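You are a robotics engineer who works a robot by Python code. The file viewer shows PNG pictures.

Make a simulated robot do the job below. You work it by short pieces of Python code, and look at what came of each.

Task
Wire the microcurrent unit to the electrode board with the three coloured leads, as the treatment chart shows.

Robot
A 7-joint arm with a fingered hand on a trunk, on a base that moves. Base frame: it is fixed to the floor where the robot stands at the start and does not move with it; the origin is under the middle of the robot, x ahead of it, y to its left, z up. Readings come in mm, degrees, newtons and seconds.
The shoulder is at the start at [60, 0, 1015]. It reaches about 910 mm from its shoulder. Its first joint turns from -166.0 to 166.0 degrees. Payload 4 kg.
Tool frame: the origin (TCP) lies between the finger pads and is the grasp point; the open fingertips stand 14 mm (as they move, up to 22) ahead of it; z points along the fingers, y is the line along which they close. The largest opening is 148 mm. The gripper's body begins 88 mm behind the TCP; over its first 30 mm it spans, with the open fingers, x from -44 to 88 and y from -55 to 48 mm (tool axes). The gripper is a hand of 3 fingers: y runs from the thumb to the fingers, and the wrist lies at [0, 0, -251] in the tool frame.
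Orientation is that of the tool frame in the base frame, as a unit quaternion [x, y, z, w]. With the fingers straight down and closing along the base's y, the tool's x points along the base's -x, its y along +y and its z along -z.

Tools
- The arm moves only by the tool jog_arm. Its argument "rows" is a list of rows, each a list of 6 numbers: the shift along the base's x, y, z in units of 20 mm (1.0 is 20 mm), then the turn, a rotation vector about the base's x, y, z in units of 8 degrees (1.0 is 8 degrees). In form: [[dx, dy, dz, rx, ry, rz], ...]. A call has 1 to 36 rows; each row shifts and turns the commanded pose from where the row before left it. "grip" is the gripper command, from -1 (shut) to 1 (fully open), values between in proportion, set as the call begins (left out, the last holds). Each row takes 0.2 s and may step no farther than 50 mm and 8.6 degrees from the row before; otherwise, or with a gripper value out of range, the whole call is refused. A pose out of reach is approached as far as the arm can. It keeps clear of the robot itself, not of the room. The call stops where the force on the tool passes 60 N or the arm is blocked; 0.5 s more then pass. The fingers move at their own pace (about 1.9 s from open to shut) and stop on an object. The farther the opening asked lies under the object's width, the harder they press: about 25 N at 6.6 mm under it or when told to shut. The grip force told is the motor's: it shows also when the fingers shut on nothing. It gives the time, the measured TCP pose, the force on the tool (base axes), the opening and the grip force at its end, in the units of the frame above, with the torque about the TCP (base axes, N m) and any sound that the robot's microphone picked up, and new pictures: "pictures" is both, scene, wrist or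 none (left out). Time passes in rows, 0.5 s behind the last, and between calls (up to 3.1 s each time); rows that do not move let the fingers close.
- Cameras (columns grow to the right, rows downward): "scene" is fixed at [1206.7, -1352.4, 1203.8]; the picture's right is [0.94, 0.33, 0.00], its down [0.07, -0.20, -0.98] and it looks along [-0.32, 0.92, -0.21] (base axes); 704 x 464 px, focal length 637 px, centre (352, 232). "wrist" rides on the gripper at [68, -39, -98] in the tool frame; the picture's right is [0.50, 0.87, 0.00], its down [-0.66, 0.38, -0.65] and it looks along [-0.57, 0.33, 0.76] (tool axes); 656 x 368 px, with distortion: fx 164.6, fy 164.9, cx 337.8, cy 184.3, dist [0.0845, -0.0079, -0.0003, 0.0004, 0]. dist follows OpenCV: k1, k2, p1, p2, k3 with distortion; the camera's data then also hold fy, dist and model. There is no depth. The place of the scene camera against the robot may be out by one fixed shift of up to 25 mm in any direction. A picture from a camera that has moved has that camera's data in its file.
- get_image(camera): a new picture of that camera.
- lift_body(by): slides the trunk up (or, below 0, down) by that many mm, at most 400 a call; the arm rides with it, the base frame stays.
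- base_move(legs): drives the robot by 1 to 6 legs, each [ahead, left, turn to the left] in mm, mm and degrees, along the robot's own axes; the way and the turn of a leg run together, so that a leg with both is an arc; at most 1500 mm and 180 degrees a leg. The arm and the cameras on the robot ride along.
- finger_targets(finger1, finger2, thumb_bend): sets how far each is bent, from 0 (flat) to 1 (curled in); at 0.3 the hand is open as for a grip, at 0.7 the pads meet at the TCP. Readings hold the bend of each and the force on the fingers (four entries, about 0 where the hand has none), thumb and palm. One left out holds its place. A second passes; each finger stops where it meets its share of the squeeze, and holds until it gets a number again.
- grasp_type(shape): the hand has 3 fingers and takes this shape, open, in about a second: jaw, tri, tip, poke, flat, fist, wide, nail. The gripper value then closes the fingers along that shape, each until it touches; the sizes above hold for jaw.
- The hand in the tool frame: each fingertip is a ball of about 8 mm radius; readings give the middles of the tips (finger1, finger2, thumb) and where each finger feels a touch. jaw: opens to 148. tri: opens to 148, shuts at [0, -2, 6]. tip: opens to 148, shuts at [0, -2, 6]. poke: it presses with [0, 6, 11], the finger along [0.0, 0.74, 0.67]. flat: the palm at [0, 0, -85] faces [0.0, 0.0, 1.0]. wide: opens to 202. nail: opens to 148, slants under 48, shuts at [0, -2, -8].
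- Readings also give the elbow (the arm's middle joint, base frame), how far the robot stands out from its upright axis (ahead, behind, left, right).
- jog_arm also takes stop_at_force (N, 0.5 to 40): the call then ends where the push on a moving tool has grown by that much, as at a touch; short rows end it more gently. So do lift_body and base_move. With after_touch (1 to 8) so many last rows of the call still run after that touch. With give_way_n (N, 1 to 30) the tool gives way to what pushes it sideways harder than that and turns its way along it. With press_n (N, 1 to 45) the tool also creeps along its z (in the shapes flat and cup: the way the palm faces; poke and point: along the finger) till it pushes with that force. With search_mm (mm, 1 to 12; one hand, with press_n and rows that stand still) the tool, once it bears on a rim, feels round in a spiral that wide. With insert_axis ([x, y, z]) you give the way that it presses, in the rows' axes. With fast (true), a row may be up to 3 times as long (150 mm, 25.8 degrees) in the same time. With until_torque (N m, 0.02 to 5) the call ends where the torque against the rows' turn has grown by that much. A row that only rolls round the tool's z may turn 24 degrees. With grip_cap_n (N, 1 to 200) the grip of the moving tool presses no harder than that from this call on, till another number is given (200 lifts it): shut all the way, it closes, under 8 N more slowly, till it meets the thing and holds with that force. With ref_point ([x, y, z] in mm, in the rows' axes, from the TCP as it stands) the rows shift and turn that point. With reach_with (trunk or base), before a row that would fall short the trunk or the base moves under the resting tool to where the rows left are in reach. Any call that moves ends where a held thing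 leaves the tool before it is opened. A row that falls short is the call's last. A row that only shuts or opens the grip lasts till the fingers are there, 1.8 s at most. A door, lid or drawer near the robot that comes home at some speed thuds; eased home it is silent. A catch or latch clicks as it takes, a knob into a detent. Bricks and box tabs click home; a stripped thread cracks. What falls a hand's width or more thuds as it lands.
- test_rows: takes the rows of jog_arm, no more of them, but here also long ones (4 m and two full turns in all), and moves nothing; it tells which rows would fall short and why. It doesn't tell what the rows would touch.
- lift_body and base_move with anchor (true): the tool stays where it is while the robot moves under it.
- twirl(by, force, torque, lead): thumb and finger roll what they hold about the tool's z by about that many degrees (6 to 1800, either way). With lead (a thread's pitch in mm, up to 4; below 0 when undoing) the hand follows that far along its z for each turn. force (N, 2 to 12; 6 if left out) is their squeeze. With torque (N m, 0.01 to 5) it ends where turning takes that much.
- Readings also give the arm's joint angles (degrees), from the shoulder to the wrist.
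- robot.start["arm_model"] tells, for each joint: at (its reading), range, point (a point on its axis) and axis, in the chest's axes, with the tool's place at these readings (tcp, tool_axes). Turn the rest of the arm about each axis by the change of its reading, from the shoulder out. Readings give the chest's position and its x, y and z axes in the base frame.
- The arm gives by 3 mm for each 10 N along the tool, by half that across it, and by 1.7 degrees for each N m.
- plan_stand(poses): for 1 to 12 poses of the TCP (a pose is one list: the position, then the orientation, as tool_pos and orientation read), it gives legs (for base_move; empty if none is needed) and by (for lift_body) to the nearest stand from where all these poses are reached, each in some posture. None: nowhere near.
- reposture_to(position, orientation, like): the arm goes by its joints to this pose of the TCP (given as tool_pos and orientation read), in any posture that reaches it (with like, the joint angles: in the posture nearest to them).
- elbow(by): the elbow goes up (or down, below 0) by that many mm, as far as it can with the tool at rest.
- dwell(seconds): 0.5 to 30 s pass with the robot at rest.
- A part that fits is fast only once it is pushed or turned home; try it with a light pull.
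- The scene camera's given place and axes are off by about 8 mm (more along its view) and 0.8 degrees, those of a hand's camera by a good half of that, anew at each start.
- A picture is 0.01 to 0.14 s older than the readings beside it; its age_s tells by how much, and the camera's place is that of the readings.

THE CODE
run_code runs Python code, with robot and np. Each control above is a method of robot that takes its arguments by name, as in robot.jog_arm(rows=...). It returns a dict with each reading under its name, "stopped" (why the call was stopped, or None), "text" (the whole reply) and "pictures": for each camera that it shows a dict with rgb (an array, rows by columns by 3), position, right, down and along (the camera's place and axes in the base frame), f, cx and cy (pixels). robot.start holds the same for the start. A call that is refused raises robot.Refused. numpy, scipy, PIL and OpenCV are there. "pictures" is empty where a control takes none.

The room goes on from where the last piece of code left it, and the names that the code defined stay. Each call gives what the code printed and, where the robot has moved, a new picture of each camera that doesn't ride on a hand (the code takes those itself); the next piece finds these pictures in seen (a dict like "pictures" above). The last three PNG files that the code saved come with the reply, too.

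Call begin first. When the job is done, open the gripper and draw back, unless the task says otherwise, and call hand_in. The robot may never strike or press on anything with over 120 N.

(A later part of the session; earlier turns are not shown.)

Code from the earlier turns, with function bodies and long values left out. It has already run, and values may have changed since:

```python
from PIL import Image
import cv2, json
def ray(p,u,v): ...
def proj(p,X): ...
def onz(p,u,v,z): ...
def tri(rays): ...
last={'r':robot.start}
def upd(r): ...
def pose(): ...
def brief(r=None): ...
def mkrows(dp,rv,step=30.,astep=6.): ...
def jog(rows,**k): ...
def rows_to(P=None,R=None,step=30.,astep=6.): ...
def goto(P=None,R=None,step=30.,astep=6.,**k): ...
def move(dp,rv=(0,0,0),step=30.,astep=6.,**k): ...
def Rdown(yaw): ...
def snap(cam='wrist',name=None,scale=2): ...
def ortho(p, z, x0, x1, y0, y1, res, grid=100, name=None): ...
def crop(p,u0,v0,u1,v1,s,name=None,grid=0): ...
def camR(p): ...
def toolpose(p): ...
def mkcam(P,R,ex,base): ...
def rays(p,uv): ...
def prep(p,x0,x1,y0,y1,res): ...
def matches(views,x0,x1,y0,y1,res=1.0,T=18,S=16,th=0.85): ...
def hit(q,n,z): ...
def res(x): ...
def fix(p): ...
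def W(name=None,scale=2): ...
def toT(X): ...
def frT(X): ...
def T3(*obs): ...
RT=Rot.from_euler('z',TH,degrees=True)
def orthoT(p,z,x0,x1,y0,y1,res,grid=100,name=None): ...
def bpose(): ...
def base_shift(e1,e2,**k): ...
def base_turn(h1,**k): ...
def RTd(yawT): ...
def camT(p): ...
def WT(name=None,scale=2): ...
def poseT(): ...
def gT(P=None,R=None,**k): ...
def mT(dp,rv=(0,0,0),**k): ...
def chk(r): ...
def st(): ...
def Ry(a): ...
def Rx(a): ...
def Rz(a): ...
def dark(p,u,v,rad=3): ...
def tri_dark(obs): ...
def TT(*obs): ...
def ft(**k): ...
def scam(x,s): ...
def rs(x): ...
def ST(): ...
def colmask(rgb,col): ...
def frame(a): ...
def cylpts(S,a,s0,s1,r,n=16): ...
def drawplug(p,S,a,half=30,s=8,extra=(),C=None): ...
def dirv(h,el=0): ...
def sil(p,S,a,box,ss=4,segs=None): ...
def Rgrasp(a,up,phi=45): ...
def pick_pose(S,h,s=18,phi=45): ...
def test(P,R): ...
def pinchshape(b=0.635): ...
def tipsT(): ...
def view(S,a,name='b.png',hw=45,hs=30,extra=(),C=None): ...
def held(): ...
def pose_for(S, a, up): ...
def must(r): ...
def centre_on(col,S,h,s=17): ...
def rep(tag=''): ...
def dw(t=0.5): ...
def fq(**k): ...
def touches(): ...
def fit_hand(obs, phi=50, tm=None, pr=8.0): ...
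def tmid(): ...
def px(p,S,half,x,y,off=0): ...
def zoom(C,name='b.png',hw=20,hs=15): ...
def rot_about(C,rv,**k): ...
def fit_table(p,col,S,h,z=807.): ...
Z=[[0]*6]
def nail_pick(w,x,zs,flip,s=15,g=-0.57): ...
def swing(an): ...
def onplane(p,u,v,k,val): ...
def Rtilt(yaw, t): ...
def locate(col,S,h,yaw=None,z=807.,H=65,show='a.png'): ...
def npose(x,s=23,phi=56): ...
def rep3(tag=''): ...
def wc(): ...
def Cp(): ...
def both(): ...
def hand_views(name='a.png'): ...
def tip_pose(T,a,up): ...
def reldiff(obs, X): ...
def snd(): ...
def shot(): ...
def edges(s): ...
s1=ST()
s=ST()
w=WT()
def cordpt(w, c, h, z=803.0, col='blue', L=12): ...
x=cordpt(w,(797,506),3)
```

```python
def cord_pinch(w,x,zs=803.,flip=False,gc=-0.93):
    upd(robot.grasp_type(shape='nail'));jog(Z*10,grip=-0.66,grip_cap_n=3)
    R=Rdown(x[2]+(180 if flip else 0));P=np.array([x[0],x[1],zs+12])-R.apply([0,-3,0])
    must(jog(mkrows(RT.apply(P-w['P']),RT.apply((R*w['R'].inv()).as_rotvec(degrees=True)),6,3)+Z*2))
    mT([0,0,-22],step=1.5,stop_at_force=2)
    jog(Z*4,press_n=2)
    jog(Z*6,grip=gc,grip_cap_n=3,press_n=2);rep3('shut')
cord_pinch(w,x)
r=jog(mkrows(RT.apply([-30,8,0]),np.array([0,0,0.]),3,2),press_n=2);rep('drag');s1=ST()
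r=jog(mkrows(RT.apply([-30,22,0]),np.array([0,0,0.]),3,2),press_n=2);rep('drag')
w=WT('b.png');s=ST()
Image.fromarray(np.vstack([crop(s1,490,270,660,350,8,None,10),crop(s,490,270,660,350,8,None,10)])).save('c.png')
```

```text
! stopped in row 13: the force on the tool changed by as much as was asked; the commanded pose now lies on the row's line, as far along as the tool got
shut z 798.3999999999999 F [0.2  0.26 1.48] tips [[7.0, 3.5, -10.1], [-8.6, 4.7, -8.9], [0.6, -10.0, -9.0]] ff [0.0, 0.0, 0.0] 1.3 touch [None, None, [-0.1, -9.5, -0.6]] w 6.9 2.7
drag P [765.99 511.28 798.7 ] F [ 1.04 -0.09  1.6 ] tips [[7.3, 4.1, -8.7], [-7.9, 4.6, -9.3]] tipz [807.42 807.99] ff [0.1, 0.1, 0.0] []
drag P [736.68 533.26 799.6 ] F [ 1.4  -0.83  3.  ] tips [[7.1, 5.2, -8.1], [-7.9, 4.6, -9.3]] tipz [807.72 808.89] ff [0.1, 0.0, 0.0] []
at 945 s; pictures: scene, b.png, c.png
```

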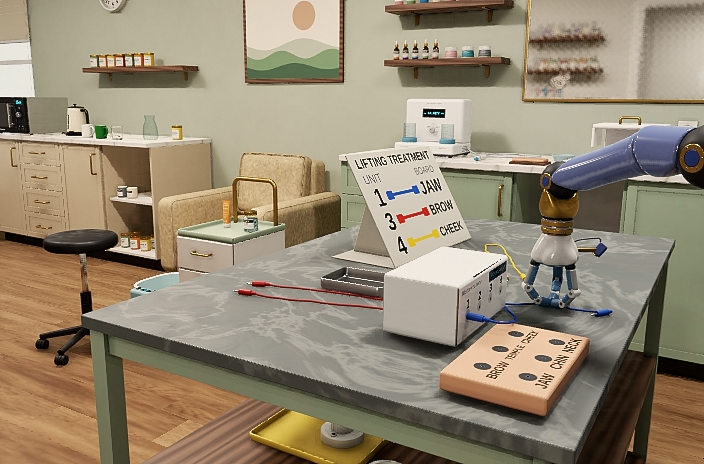

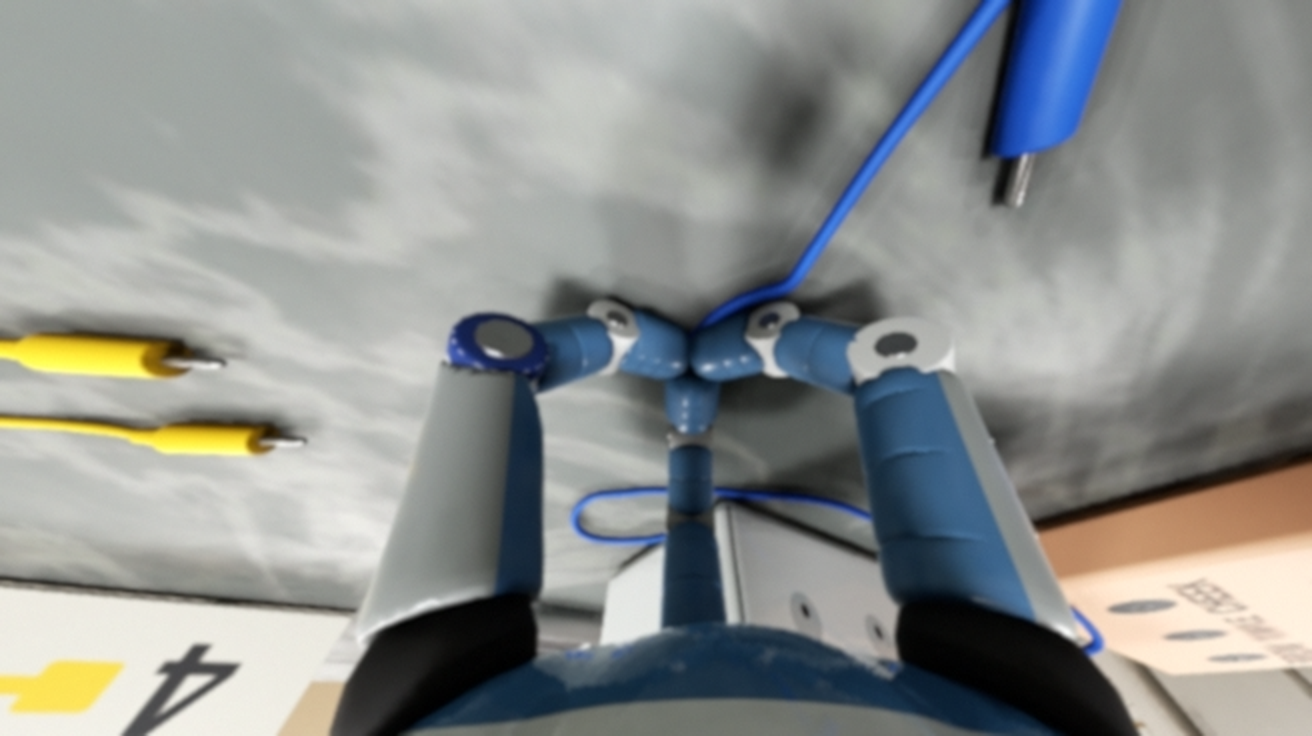

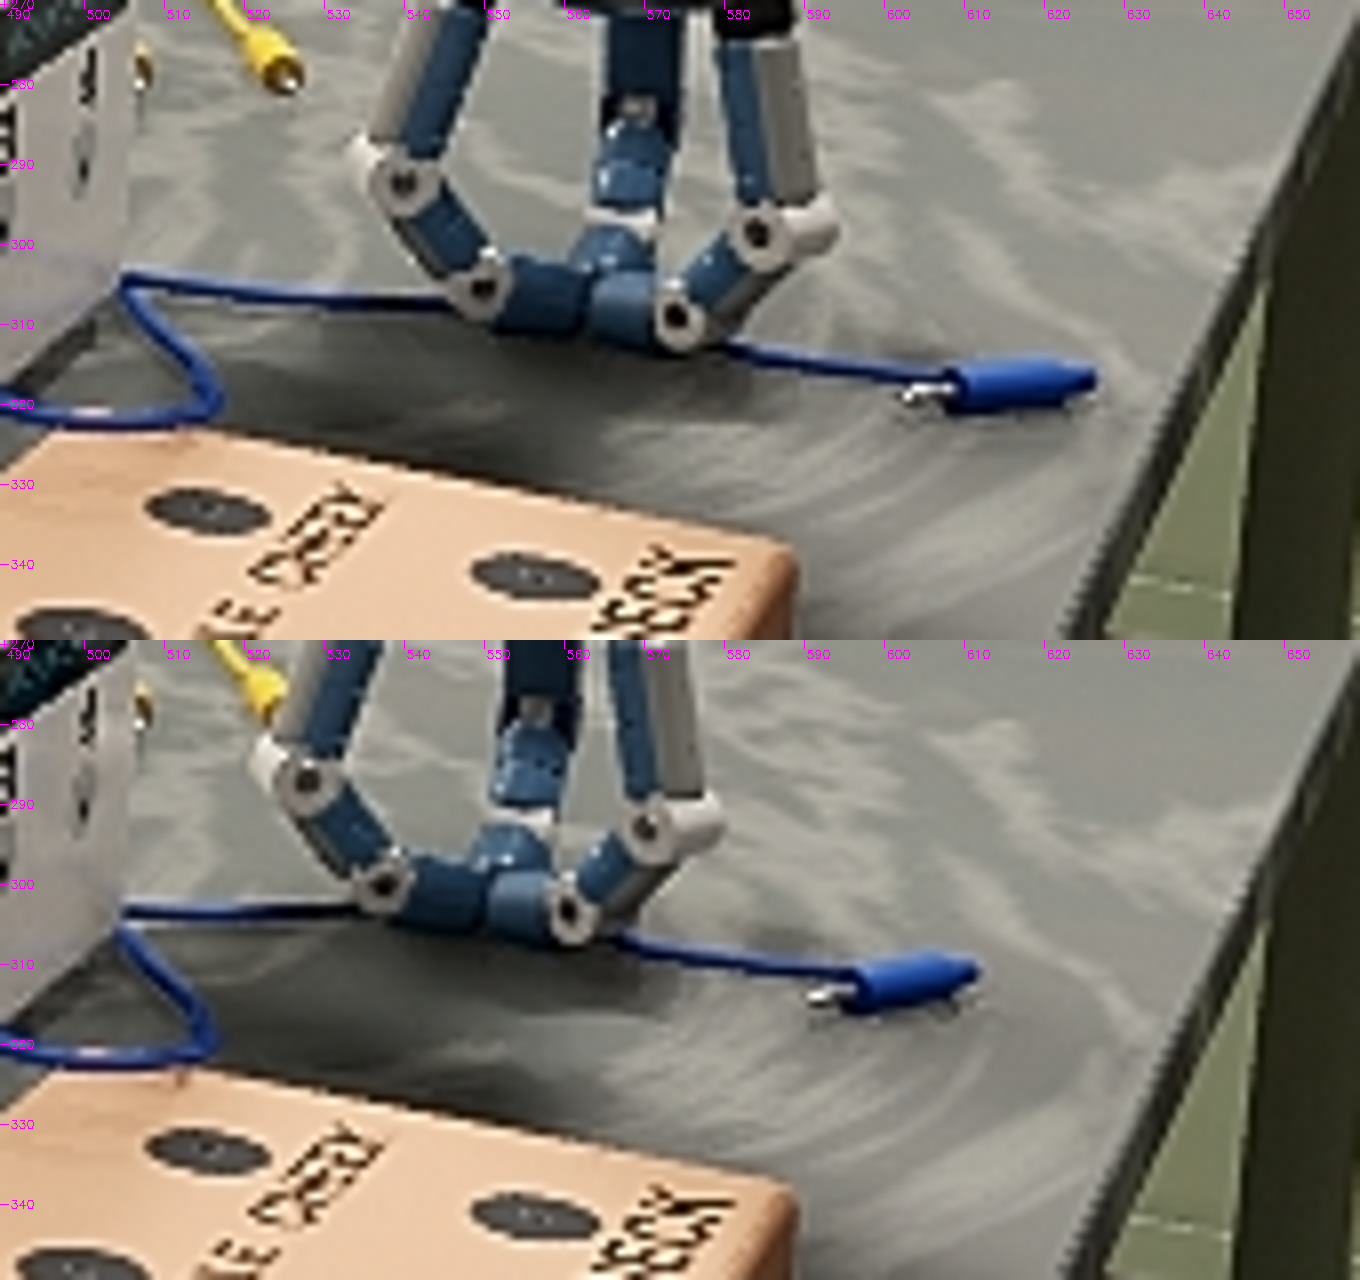

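```python
must(jog(mkrows(RT.apply([0,0,1.]),np.zeros(3),1)+Z*5,grip=-0.6));s1=ST()
must(mT([0,0,25],step=5));s2=ST();must(mT([0,0,45],step=12));s3=ST()
must(mT([70,-30,0],step=12))
upd(robot.grasp_type(shape='wide'));dw();w=WT('c.png')
ortho(w,805,600,920,340,660,0.4,20,'a.png');
Image.fromarray(np.vstack([crop(q,490,280,660,330,6,None,10) for q in (s1,s2,s3)])).save('b.png')
```

```text
at 952 s; pictures: scene, c.png, a.png, b.png
```

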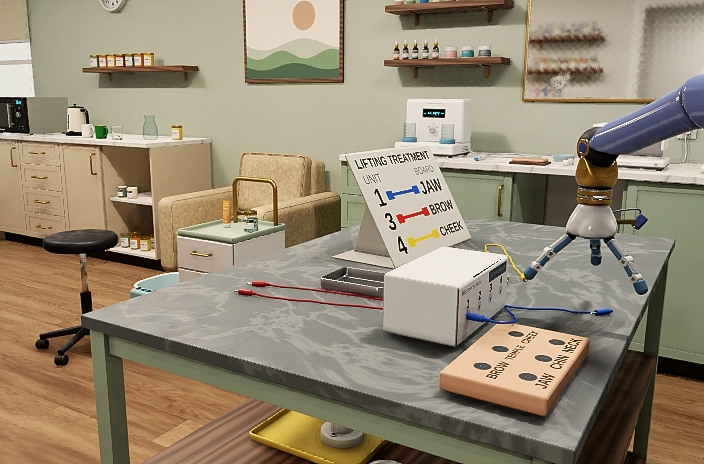

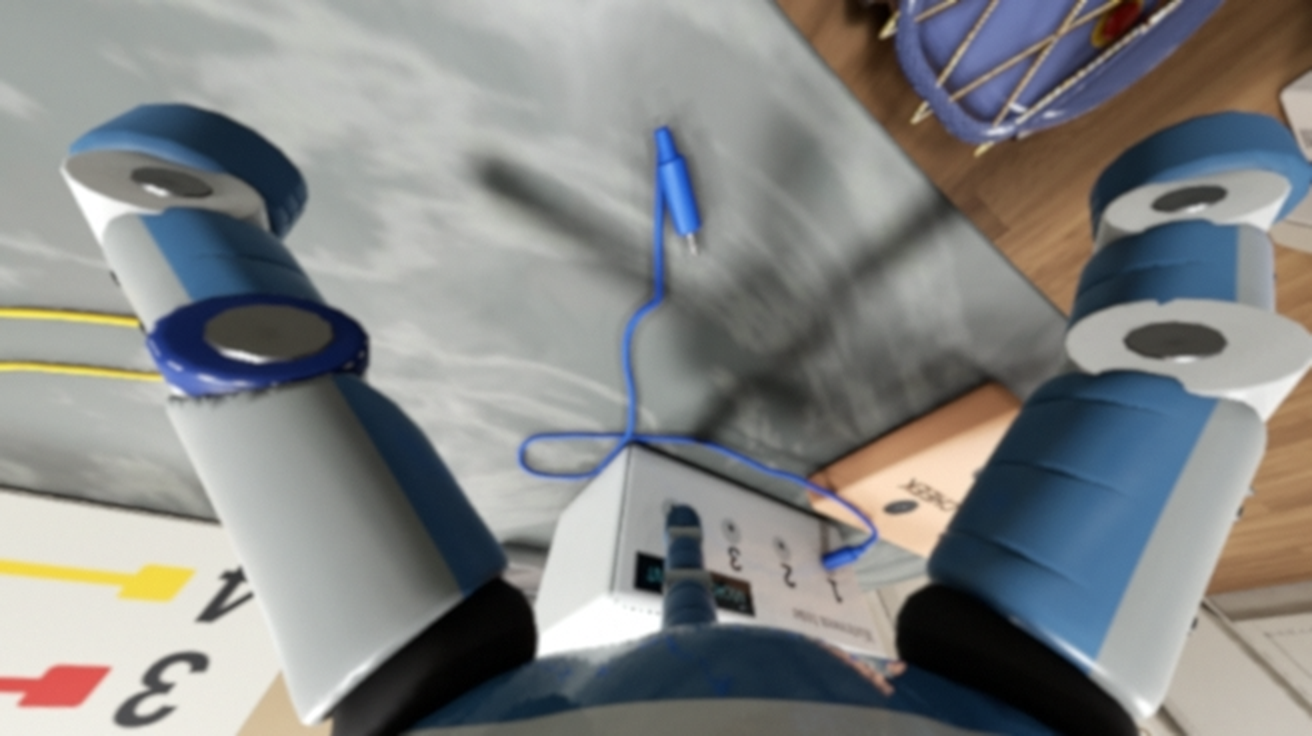

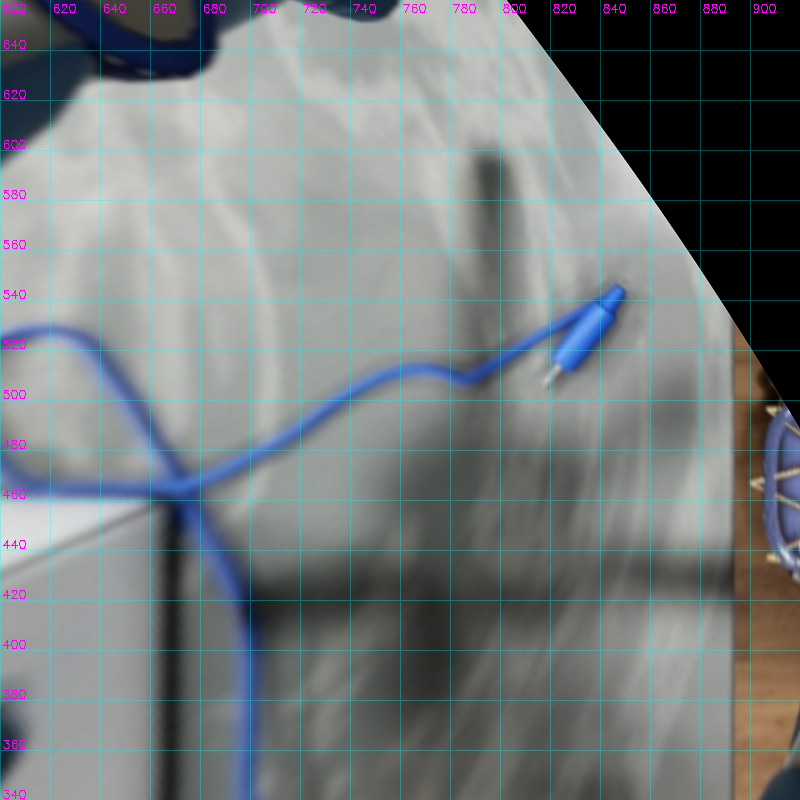

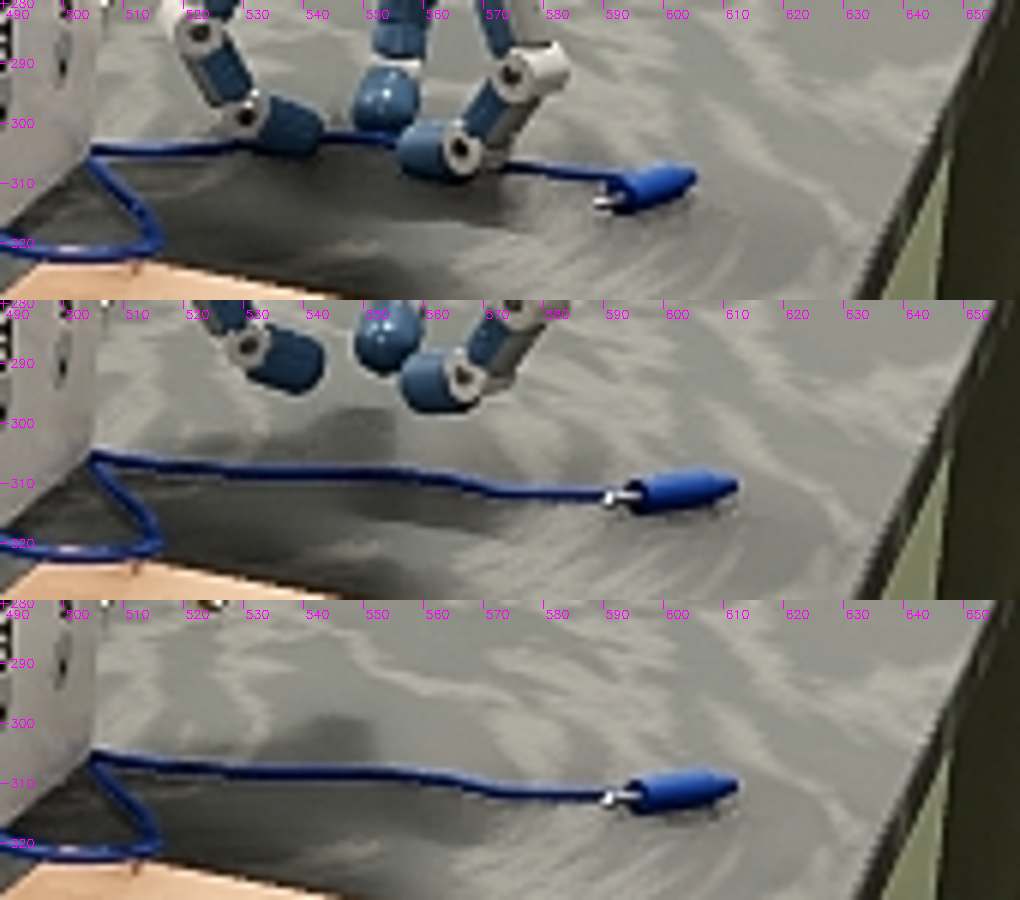

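```python
must(mT([0,0,40],step=12))
base_shift(1275,330)
x=locate('blue',(826,514),232,yaw=232);st()
w=WT('b.png')
```

```text
base (array([1274.29,  330.  ]), np.float64(180.53950240239632)) None [585.0, 325.0, 318.0, 444.0]
plug [825.3  516.77 230.69]
P [833.68 525.66 872.2 ] z [-0.  0. -1.] F [ 0.13 -0.38  0.03] w 201.6 gf 0.1 J [9.3, 17.5, -22.2, 104.1, 7.3, 59.8, 4.3]
at 962 s; pictures: scene, a.png, b.png
```

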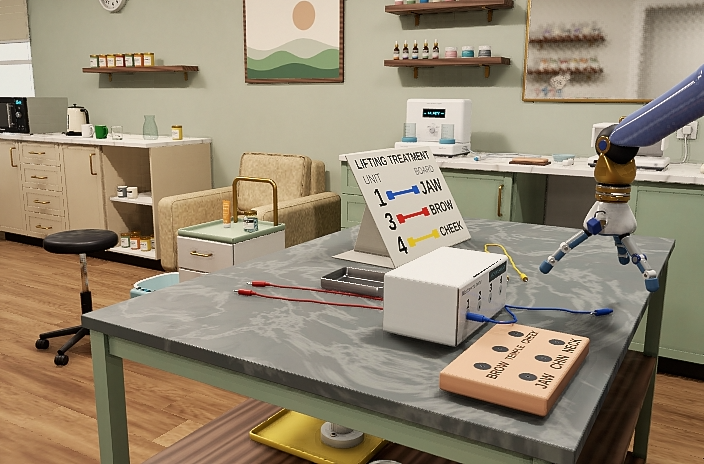

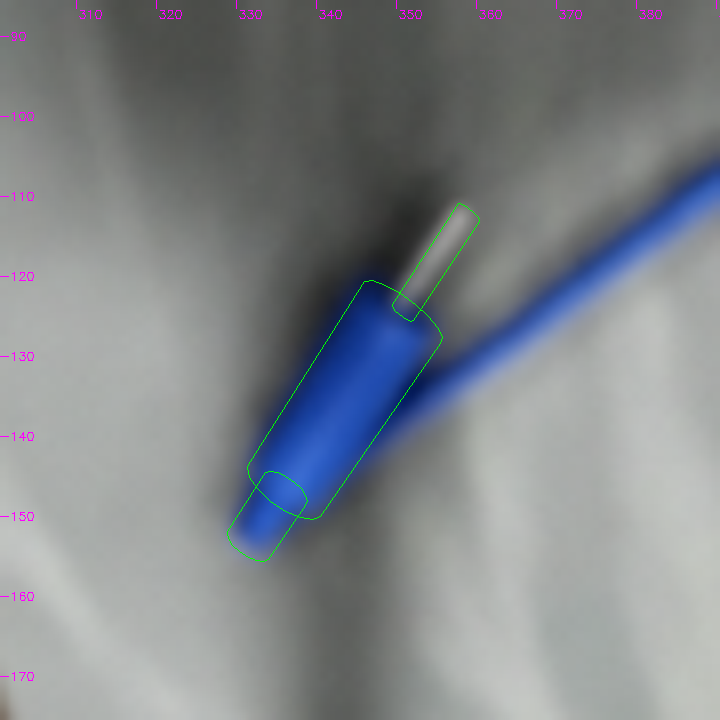

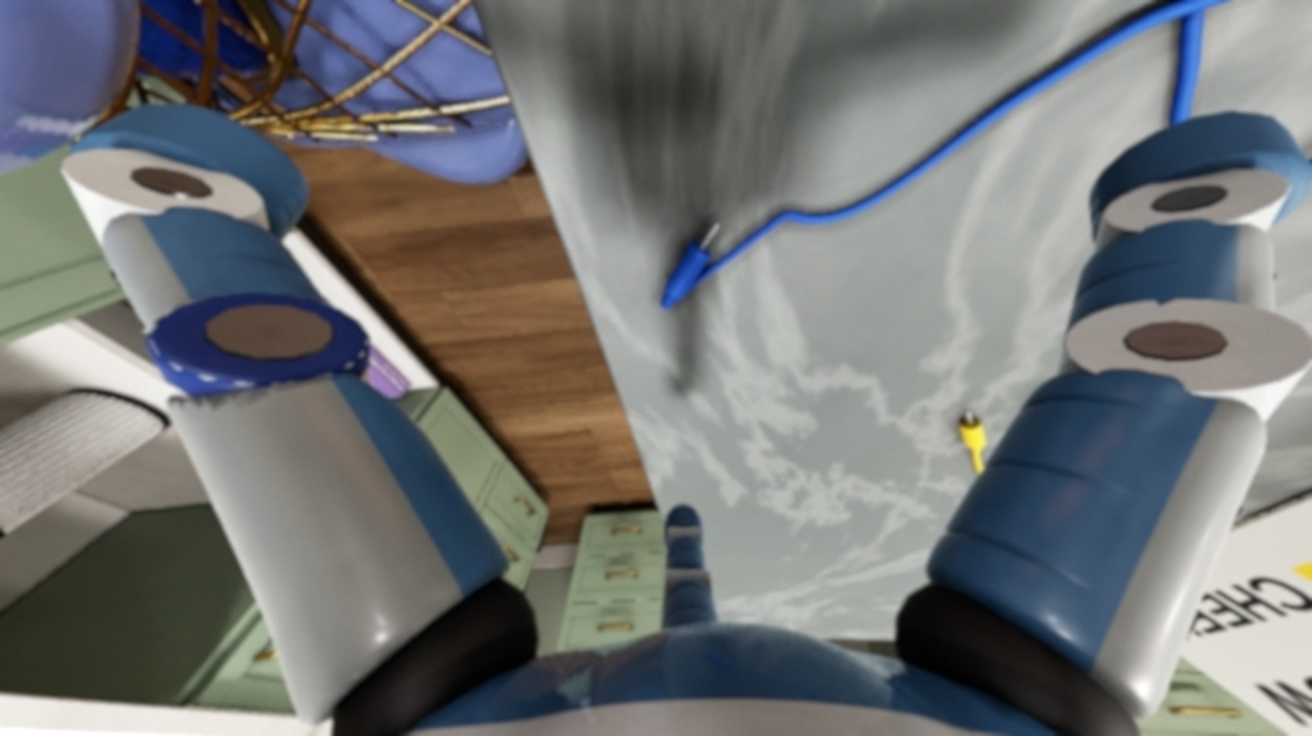

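```python
upd(robot.grasp_type(shape='nail'));jog(Z*10,grip=-0.57,grip_cap_n=5)
nail_pick(w,x,803.,False,s=14)
w1=WT();must(mT([0,0,30],step=5));jog(Z*3,grip=-1,grip_cap_n=10);rep3('lift')
w=WT();s=ST()
Image.fromarray(np.hstack([crop(w1,290,110,410,230,6,None,10),crop(w,290,110,410,230,6,None,10)])).save('a.png')
crop(s,490,250,660,340,8,'c.png',10);
```

```text
hover P [832.28 530.79 816.7 ] F [-0.07 -0.5  -0.11] tips [[19.6, 11.9, -9.2], [-19.9, 11.8, -7.2]] tipz [825.86 823.97] ff [0.0, 0.0, 0.0] []
   ! stopped in row 13: the force on the tool changed by as much as was asked; the commanded pose now lies on the row's line, as far along as the tool got
touch P [830.53 531.33 802.5 ] F [-0.93  1.03  1.2 ] tips [[20.5, 11.6, -8.8], [-19.9, 11.8, -7.2]] tipz [811.26 809.77] ff [0.0, 0.1, 0.0] []
press P [830.33 531.29 803.  ] F [-0.27  0.29  2.67] tips [[19.8, 11.8, -7.9], [-19.9, 11.8, -7.2]] tipz [810.91 810.24] ff [0.1, 0.0, 0.0] []
shut P [831.73 532.41 801.9 ] F [ 0.26 -0.13  2.58] tips [[8.6, 4.7, -8.2], [-4.5, 3.8, -7.9]] tipz [810.08 809.82] ff [3.6, 1.7, 0.0] ['touch: [[5.0, -0.6, -3.5], [-3.3, -1.0, -5.7], [-1.9, -12.8, -4.9]]']
[[8.6, 4.7, -8.2], [-4.5, 3.8, -7.9], [0.7, -18.0, -8.1]] 8.5
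lift z 831.8999999999999 F [-0.1   0.08 -0.04] tips [[8.6, 4.7, -8.2], [-4.0, 3.7, -8.3], [0.7, -18.0, -8.1]] ff [6.9, 6.0, 0.1] 7.9 touch [[4.4, 0.1, -2.3], [-2.3, 0.8, -3.5], [-1.1, -13.3, -5.7]] w 7.6 7.1
at 979 s; pictures: scene, a.png, c.png
```

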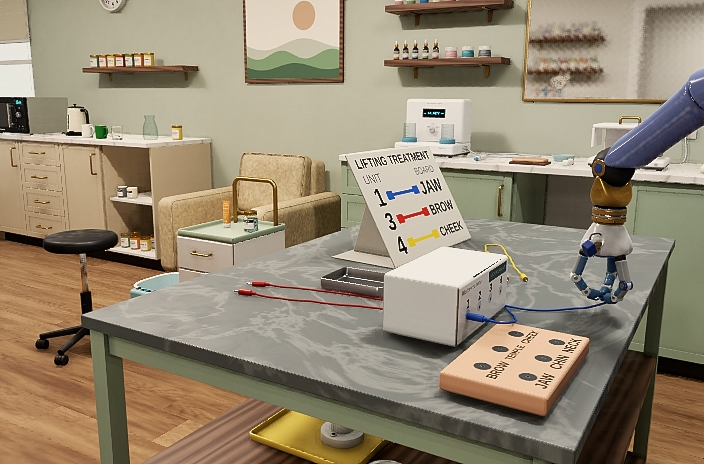

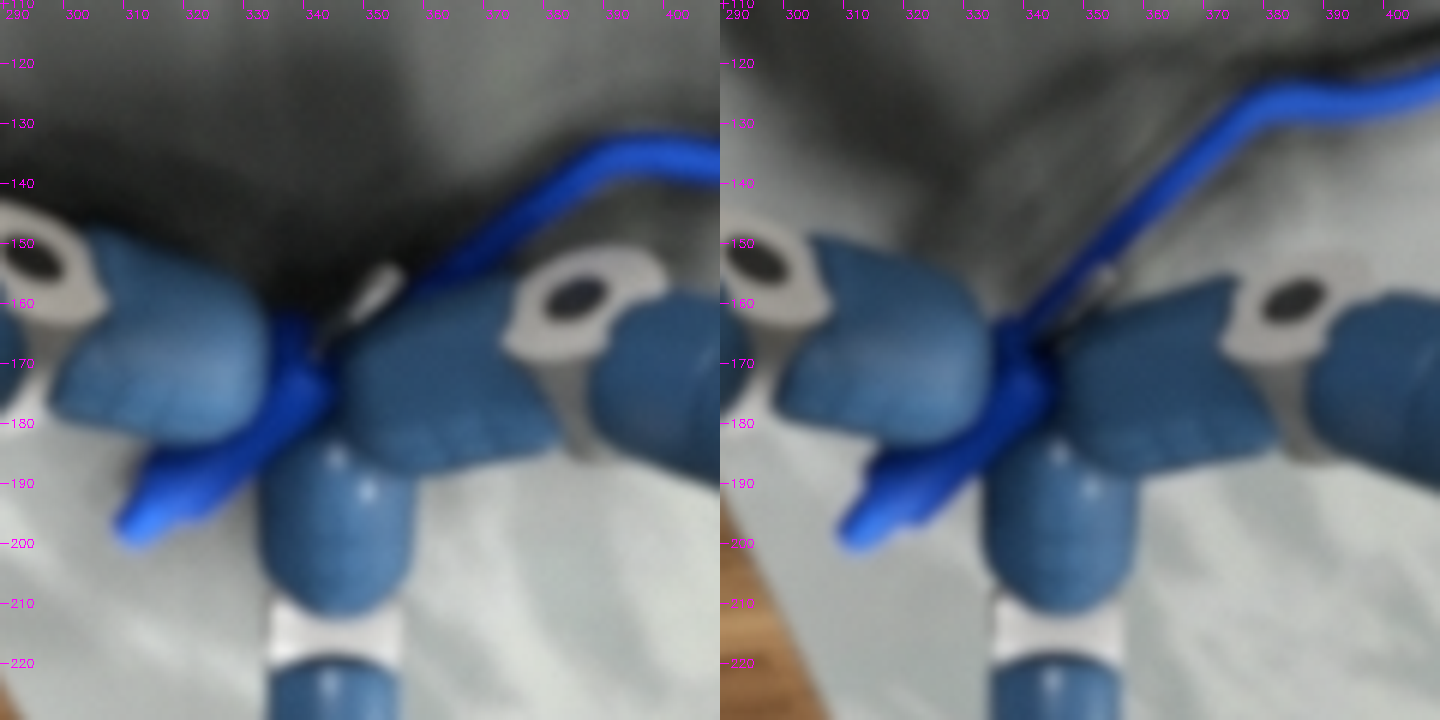

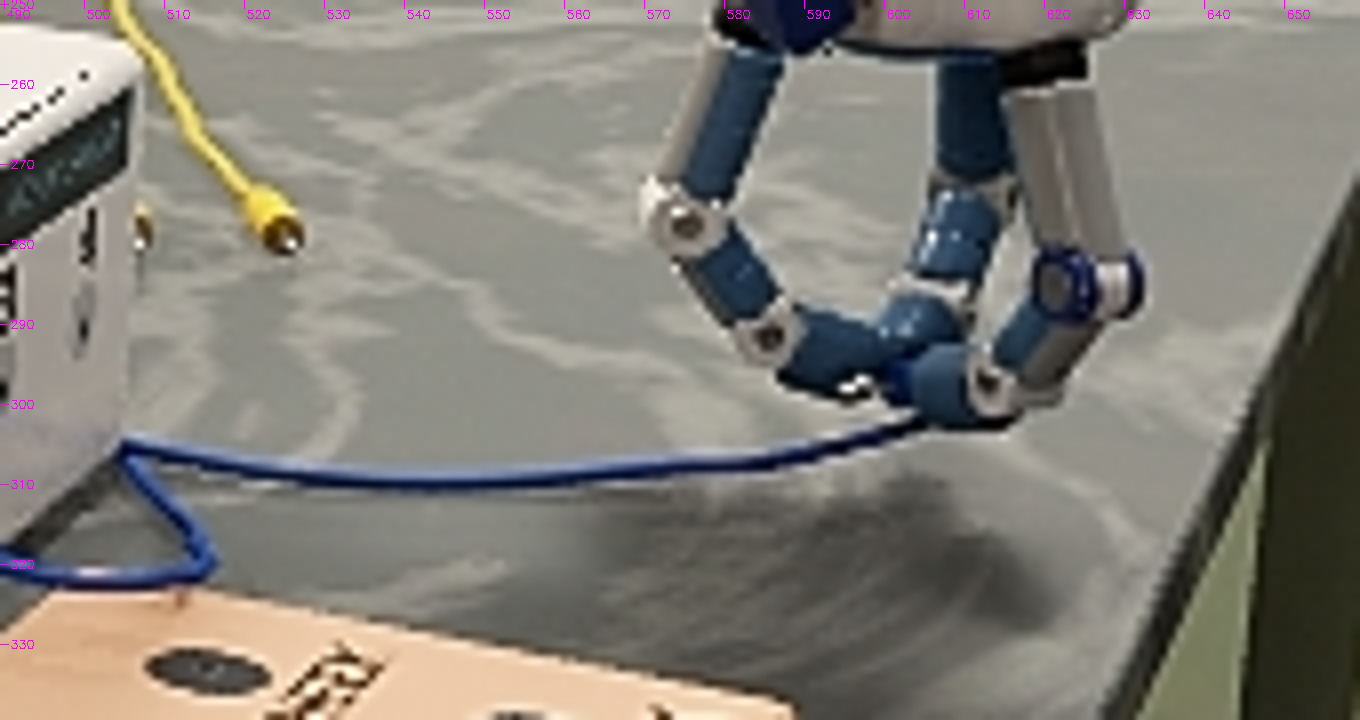

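```python
must(gT([780,560,980],Rdown(270),step=10,astep=3));s1=ST()
must(gT([760,580,1130],Rdown(290),step=10,astep=3));dw();rep3();s=ST();w=WT('b.png')
Image.fromarray(np.hstack([crop(q,440,100,680,360,3,None,20) for q in (s1,s)])).save('a.png')
```

```text
! out of reach, approached as far as the arm can: row 15 (row 15: joint 6 at its end (1 is at the shoulder); short by 11.0 mm and 1.0 degrees)
Traceback (most recent call last):
  File "code106", line 2, in <module>
    must(gT([760,580,1130],Rdown(290),step=10,astep=3));dw();rep3();s=ST();w=WT('b.png')
    ~~~~^^^^^^^^^^^^^^^^^^^^^^^^^^^^^^^^^^^^^^^^^^^^^^^
  File "code30", line 3, in must
    if r['stopped'] or 'out of reach' in r['text']: raise RuntimeError(r['stopped'] or 'reach')
                                                    ^^^^^^^^^^^^^^^^^^^^^^^^^^^^^^^^^^^^^^^^^^^
RuntimeError: reach
at 986 s; pictures: scene
```

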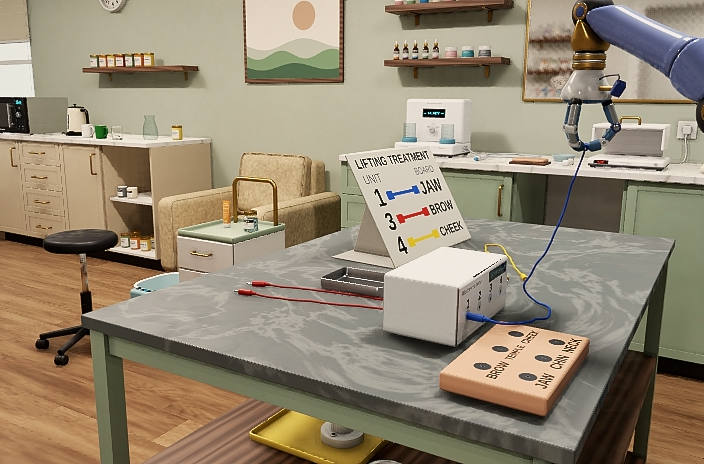

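```python
ss=[]
for P,yaw in [([750,680,1020],290),([810,660,940],290),([825,560,880],285),([820,460,840],285)]:
    must(gT(P,Rdown(yaw),step=10,astep=3));ss.append(ST())
dw();rep3();w=WT('b.png')
Image.fromarray(np.vstack([np.hstack([crop(q,440,170,680,360,3,None,20) for q in ss[i:i+2]]) for i in (0,2)])).save('a.png')
```

```text
! out of reach, approached as far as the arm can: row 13 (row 13: joint 6 at its end (1 is at the shoulder); short by 10.0 mm and 0.0 degrees)
Traceback (most recent call last):
  File "code107", line 3, in <module>
    must(gT(P,Rdown(yaw),step=10,astep=3));ss.append(ST())
    ~~~~^^^^^^^^^^^^^^^^^^^^^^^^^^^^^^^^^^
  File "code30", line 3, in must
    if r['stopped'] or 'out of reach' in r['text']: raise RuntimeError(r['stopped'] or 'reach')
                                                    ^^^^^^^^^^^^^^^^^^^^^^^^^^^^^^^^^^^^^^^^^^^
RuntimeError: reach
at 989 s; pictures: scene
```

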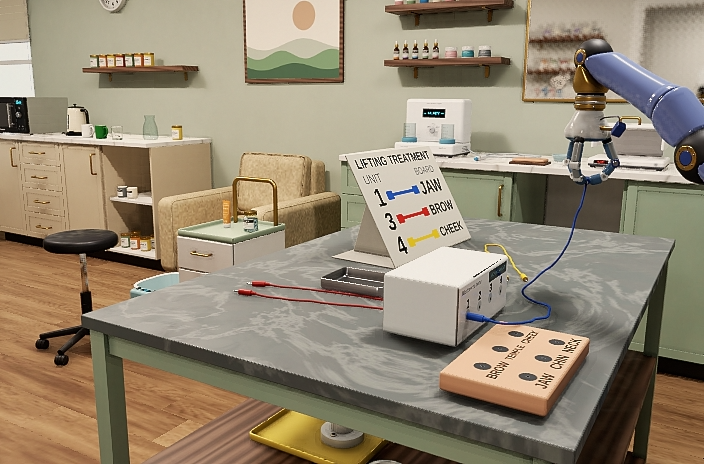

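```python
st();print(toT(last['r']['elbow']),last['r']['trunk travel left (down, up)'],last['r']['chest position'])
r=upd(robot.lift_body(by=80,anchor=True));st();print(toT(r['elbow']))
r=upd(robot.elbow(by=250));st();print(toT(r['elbow']))
```

```text
P [ 752.98  664.83 1032.8 ] z [ 0.  0. -1.] F [-1.1  -0.13  0.2 ] w 6.7 gf 9.6 J [36.1, 53.7, -4.8, 11.0, 4.4, 115.2, -56.4]
   > touch: [[2.7, 2.4, -4.1], [-1.4, 1.3, -4.6], [-1.2, -12.8, -5.5]]
   > out of reach, approached as far as the arm can: row 13 (row 13: joint 6 at its end (1 is at the shoulder); short by 10.0 mm and 0.0 degrees)
[ 979.18  498.62 1110.7 ] [-379.0, 211.0] [1679.7, -371.2, 941.3]
P [ 753.03  665.04 1033.6 ] z [-0.  0. -1.] F [-0.19 -0.55 -0.2 ] w 6.7 gf 9.9 J [36.1, 53.2, -4.7, 12.0, 4.3, 114.6, -56.4]
   > touch: [[3.5, 2.2, -3.6], [-2.6, -0.8, -4.2], [-0.7, -12.6, -5.4]]
   > out of reach, approached as far as the arm can: row 1
[ 981.06  501.79 1116.8 ]
P [ 752.23  665.49 1033.5 ] z [-0. -0. -1.] F [ 0.4  -0.94 -0.5 ] w 6.7 gf 9.8 J [36.3, 52.2, -2.9, 14.4, 2.6, 113.3, -56.3]
   > touch: [[3.0, 2.2, -4.6], [-2.3, 0.2, -4.4], [-1.5, -12.9, -5.0]]
   > out of reach, approached as far as the arm can: row 1
[ 984.42  501.38 1122.3 ]
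at 991 s; pictures: scene
```

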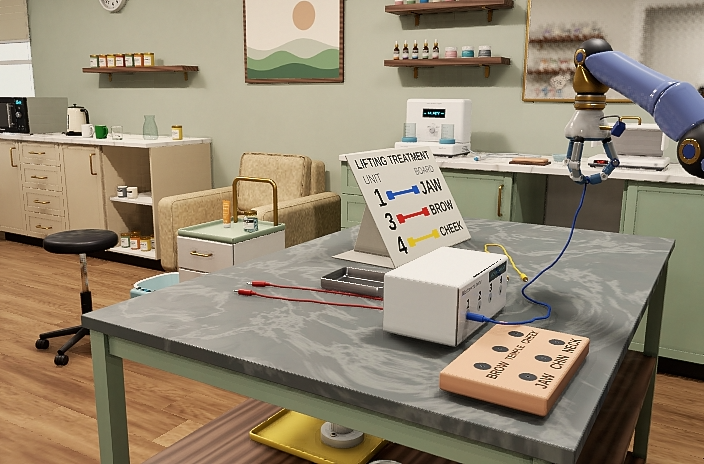

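```python
ss=[ST()]
for P,yaw in [([800,670,950],290),([825,570,885],285),([820,470,840],285)]:
    must(gT(P,Rdown(yaw),step=10,astep=3));ss.append(ST())
dw();rep3();st();w=WT('b.png')
Image.fromarray(np.vstack([np.hstack([crop(q,440,170,680,360,3,None,20) for q in ss[i:i+2]]) for i in (0,2)])).save('a.png')
```

```text
z 838.5999999999999 F [ 0.39 -0.29  0.17] tips [[6.2, 4.0, -8.2], [-3.7, 3.3, -8.5], [0.1, -17.2, -8.3]] ff [7.2, 14.0, 0.0] 11.7 touch [[1.9, 2.2, -5.2], [-2.1, 0.3, -3.8], [-1.5, -12.3, -5.0]] w 6.8 10.0
P [820.36 469.98 838.6 ] z [ 0.   -0.01 -1.  ] F [ 0.39 -0.29  0.17] w 6.8 gf 10.0 J [23.3, 17.9, 3.7, 108.8, -1.2, 53.5, -33.6]
   > touch: [[1.9, 2.2, -5.2], [-2.1, 0.3, -3.8], [-1.5, -12.3, -5.0]]
at 999 s; pictures: scene, b.png, a.png
```

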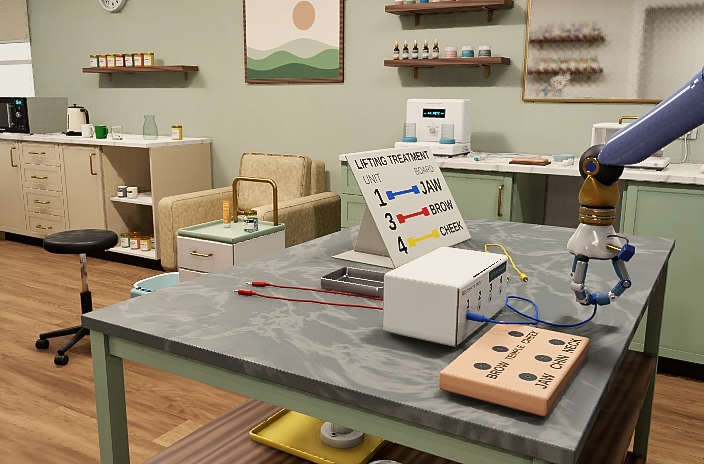

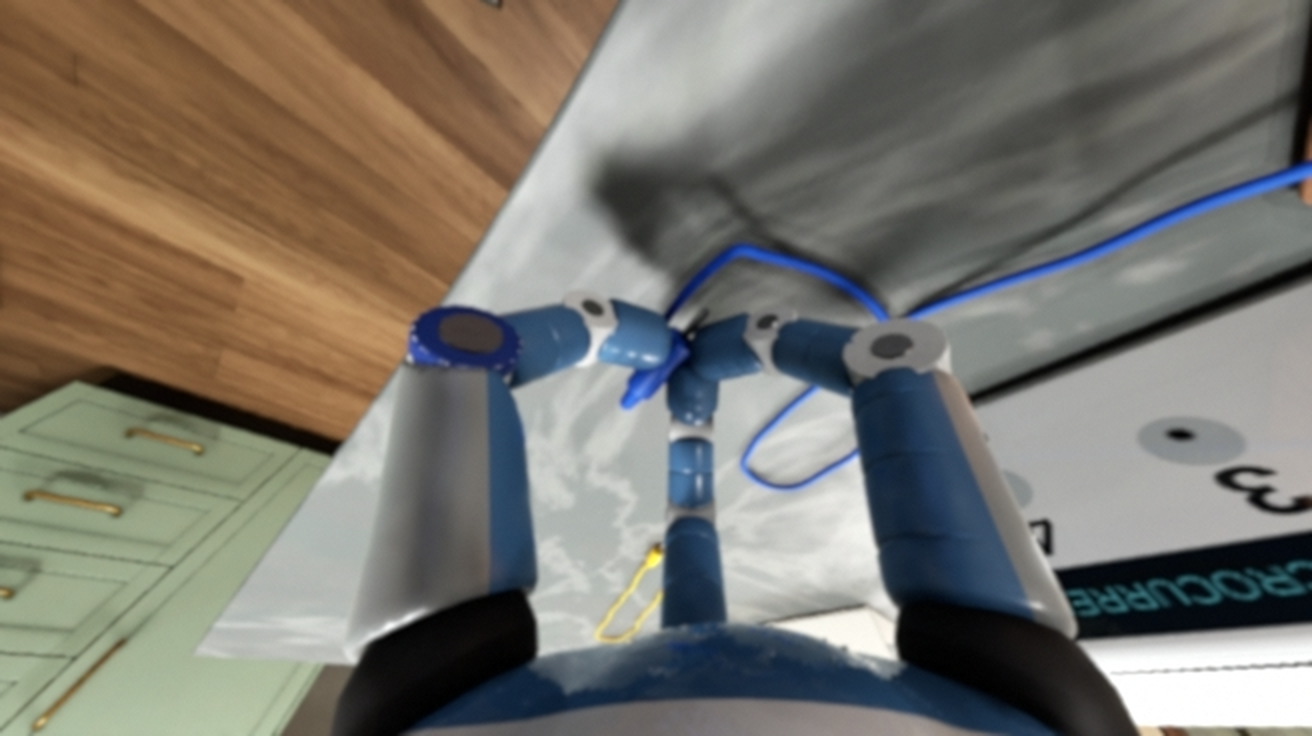

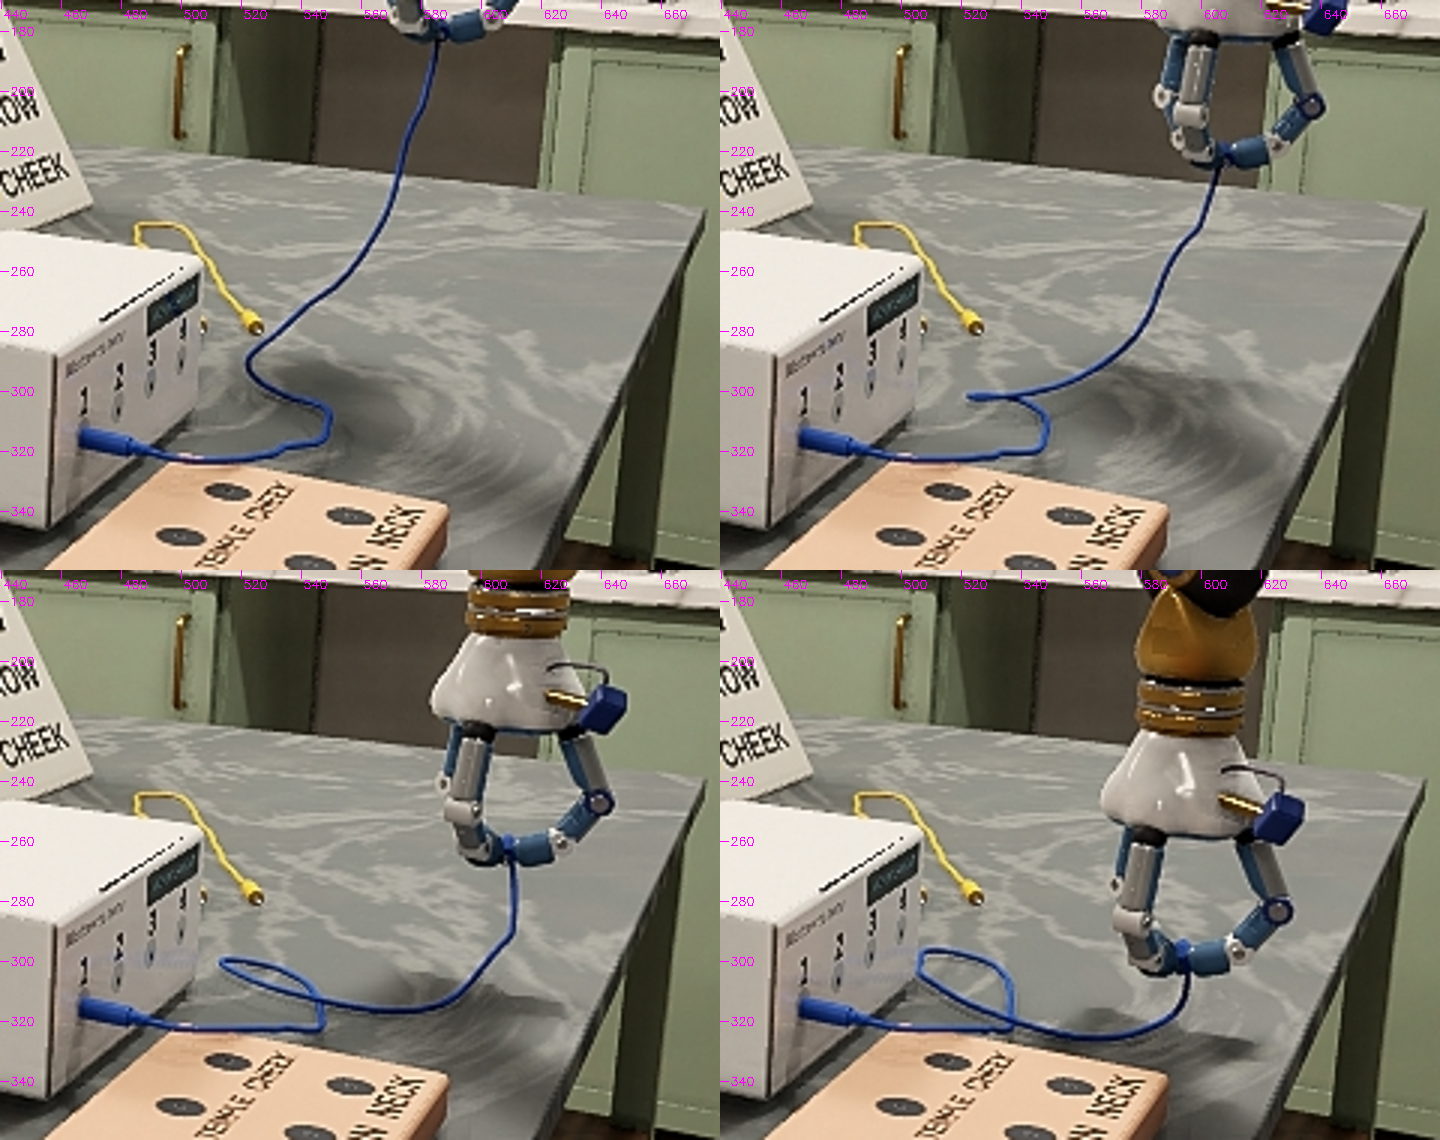

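```python
must(gT([800,530,920],Rdown(240),step=10,astep=5))
must(gT([790,550,920],Rdown(160),step=10,astep=5))
must(gT([800,570,900],Rdown(88),step=10,astep=5));st();s1=ST()
must(gT([810,590,825],Rdown(88),step=8,astep=5));dw();rep3();s=ST();w=WT('b.png')
Image.fromarray(np.hstack([crop(q,440,170,680,360,3,None,20) for q in (s1,s)])).save('a.png')
ortho(w,805,640,900,380,660,0.35,20,'c.png');
```

```text
P [800.4  567.77 901.4 ] z [ 0. -0. -1.] F [-0.07 -0.63  0.7 ] w 6.7 gf 10.3 J [5.9, 26.1, -33.8, 89.2, 15.1, 69.5, 139.9]
   > touch: [-, [-2.3, -0.2, -2.8], [-1.1, -12.8, -5.9]]
 z 823.3999999999999 F [ 0.1   0.09 -0.21] tips [[5.7, 4.5, -7.9], [-3.7, 3.3, -8.5], [0.1, -17.2, -8.3]] ff [0.0, 15.5, 0.0] 11.4 touch [None, [-2.3, -0.8, -2.6], [-0.6, -13.0, -5.3]] w 6.7 10.0
at 1012 s; pictures: scene, b.png, a.png, c.png
```

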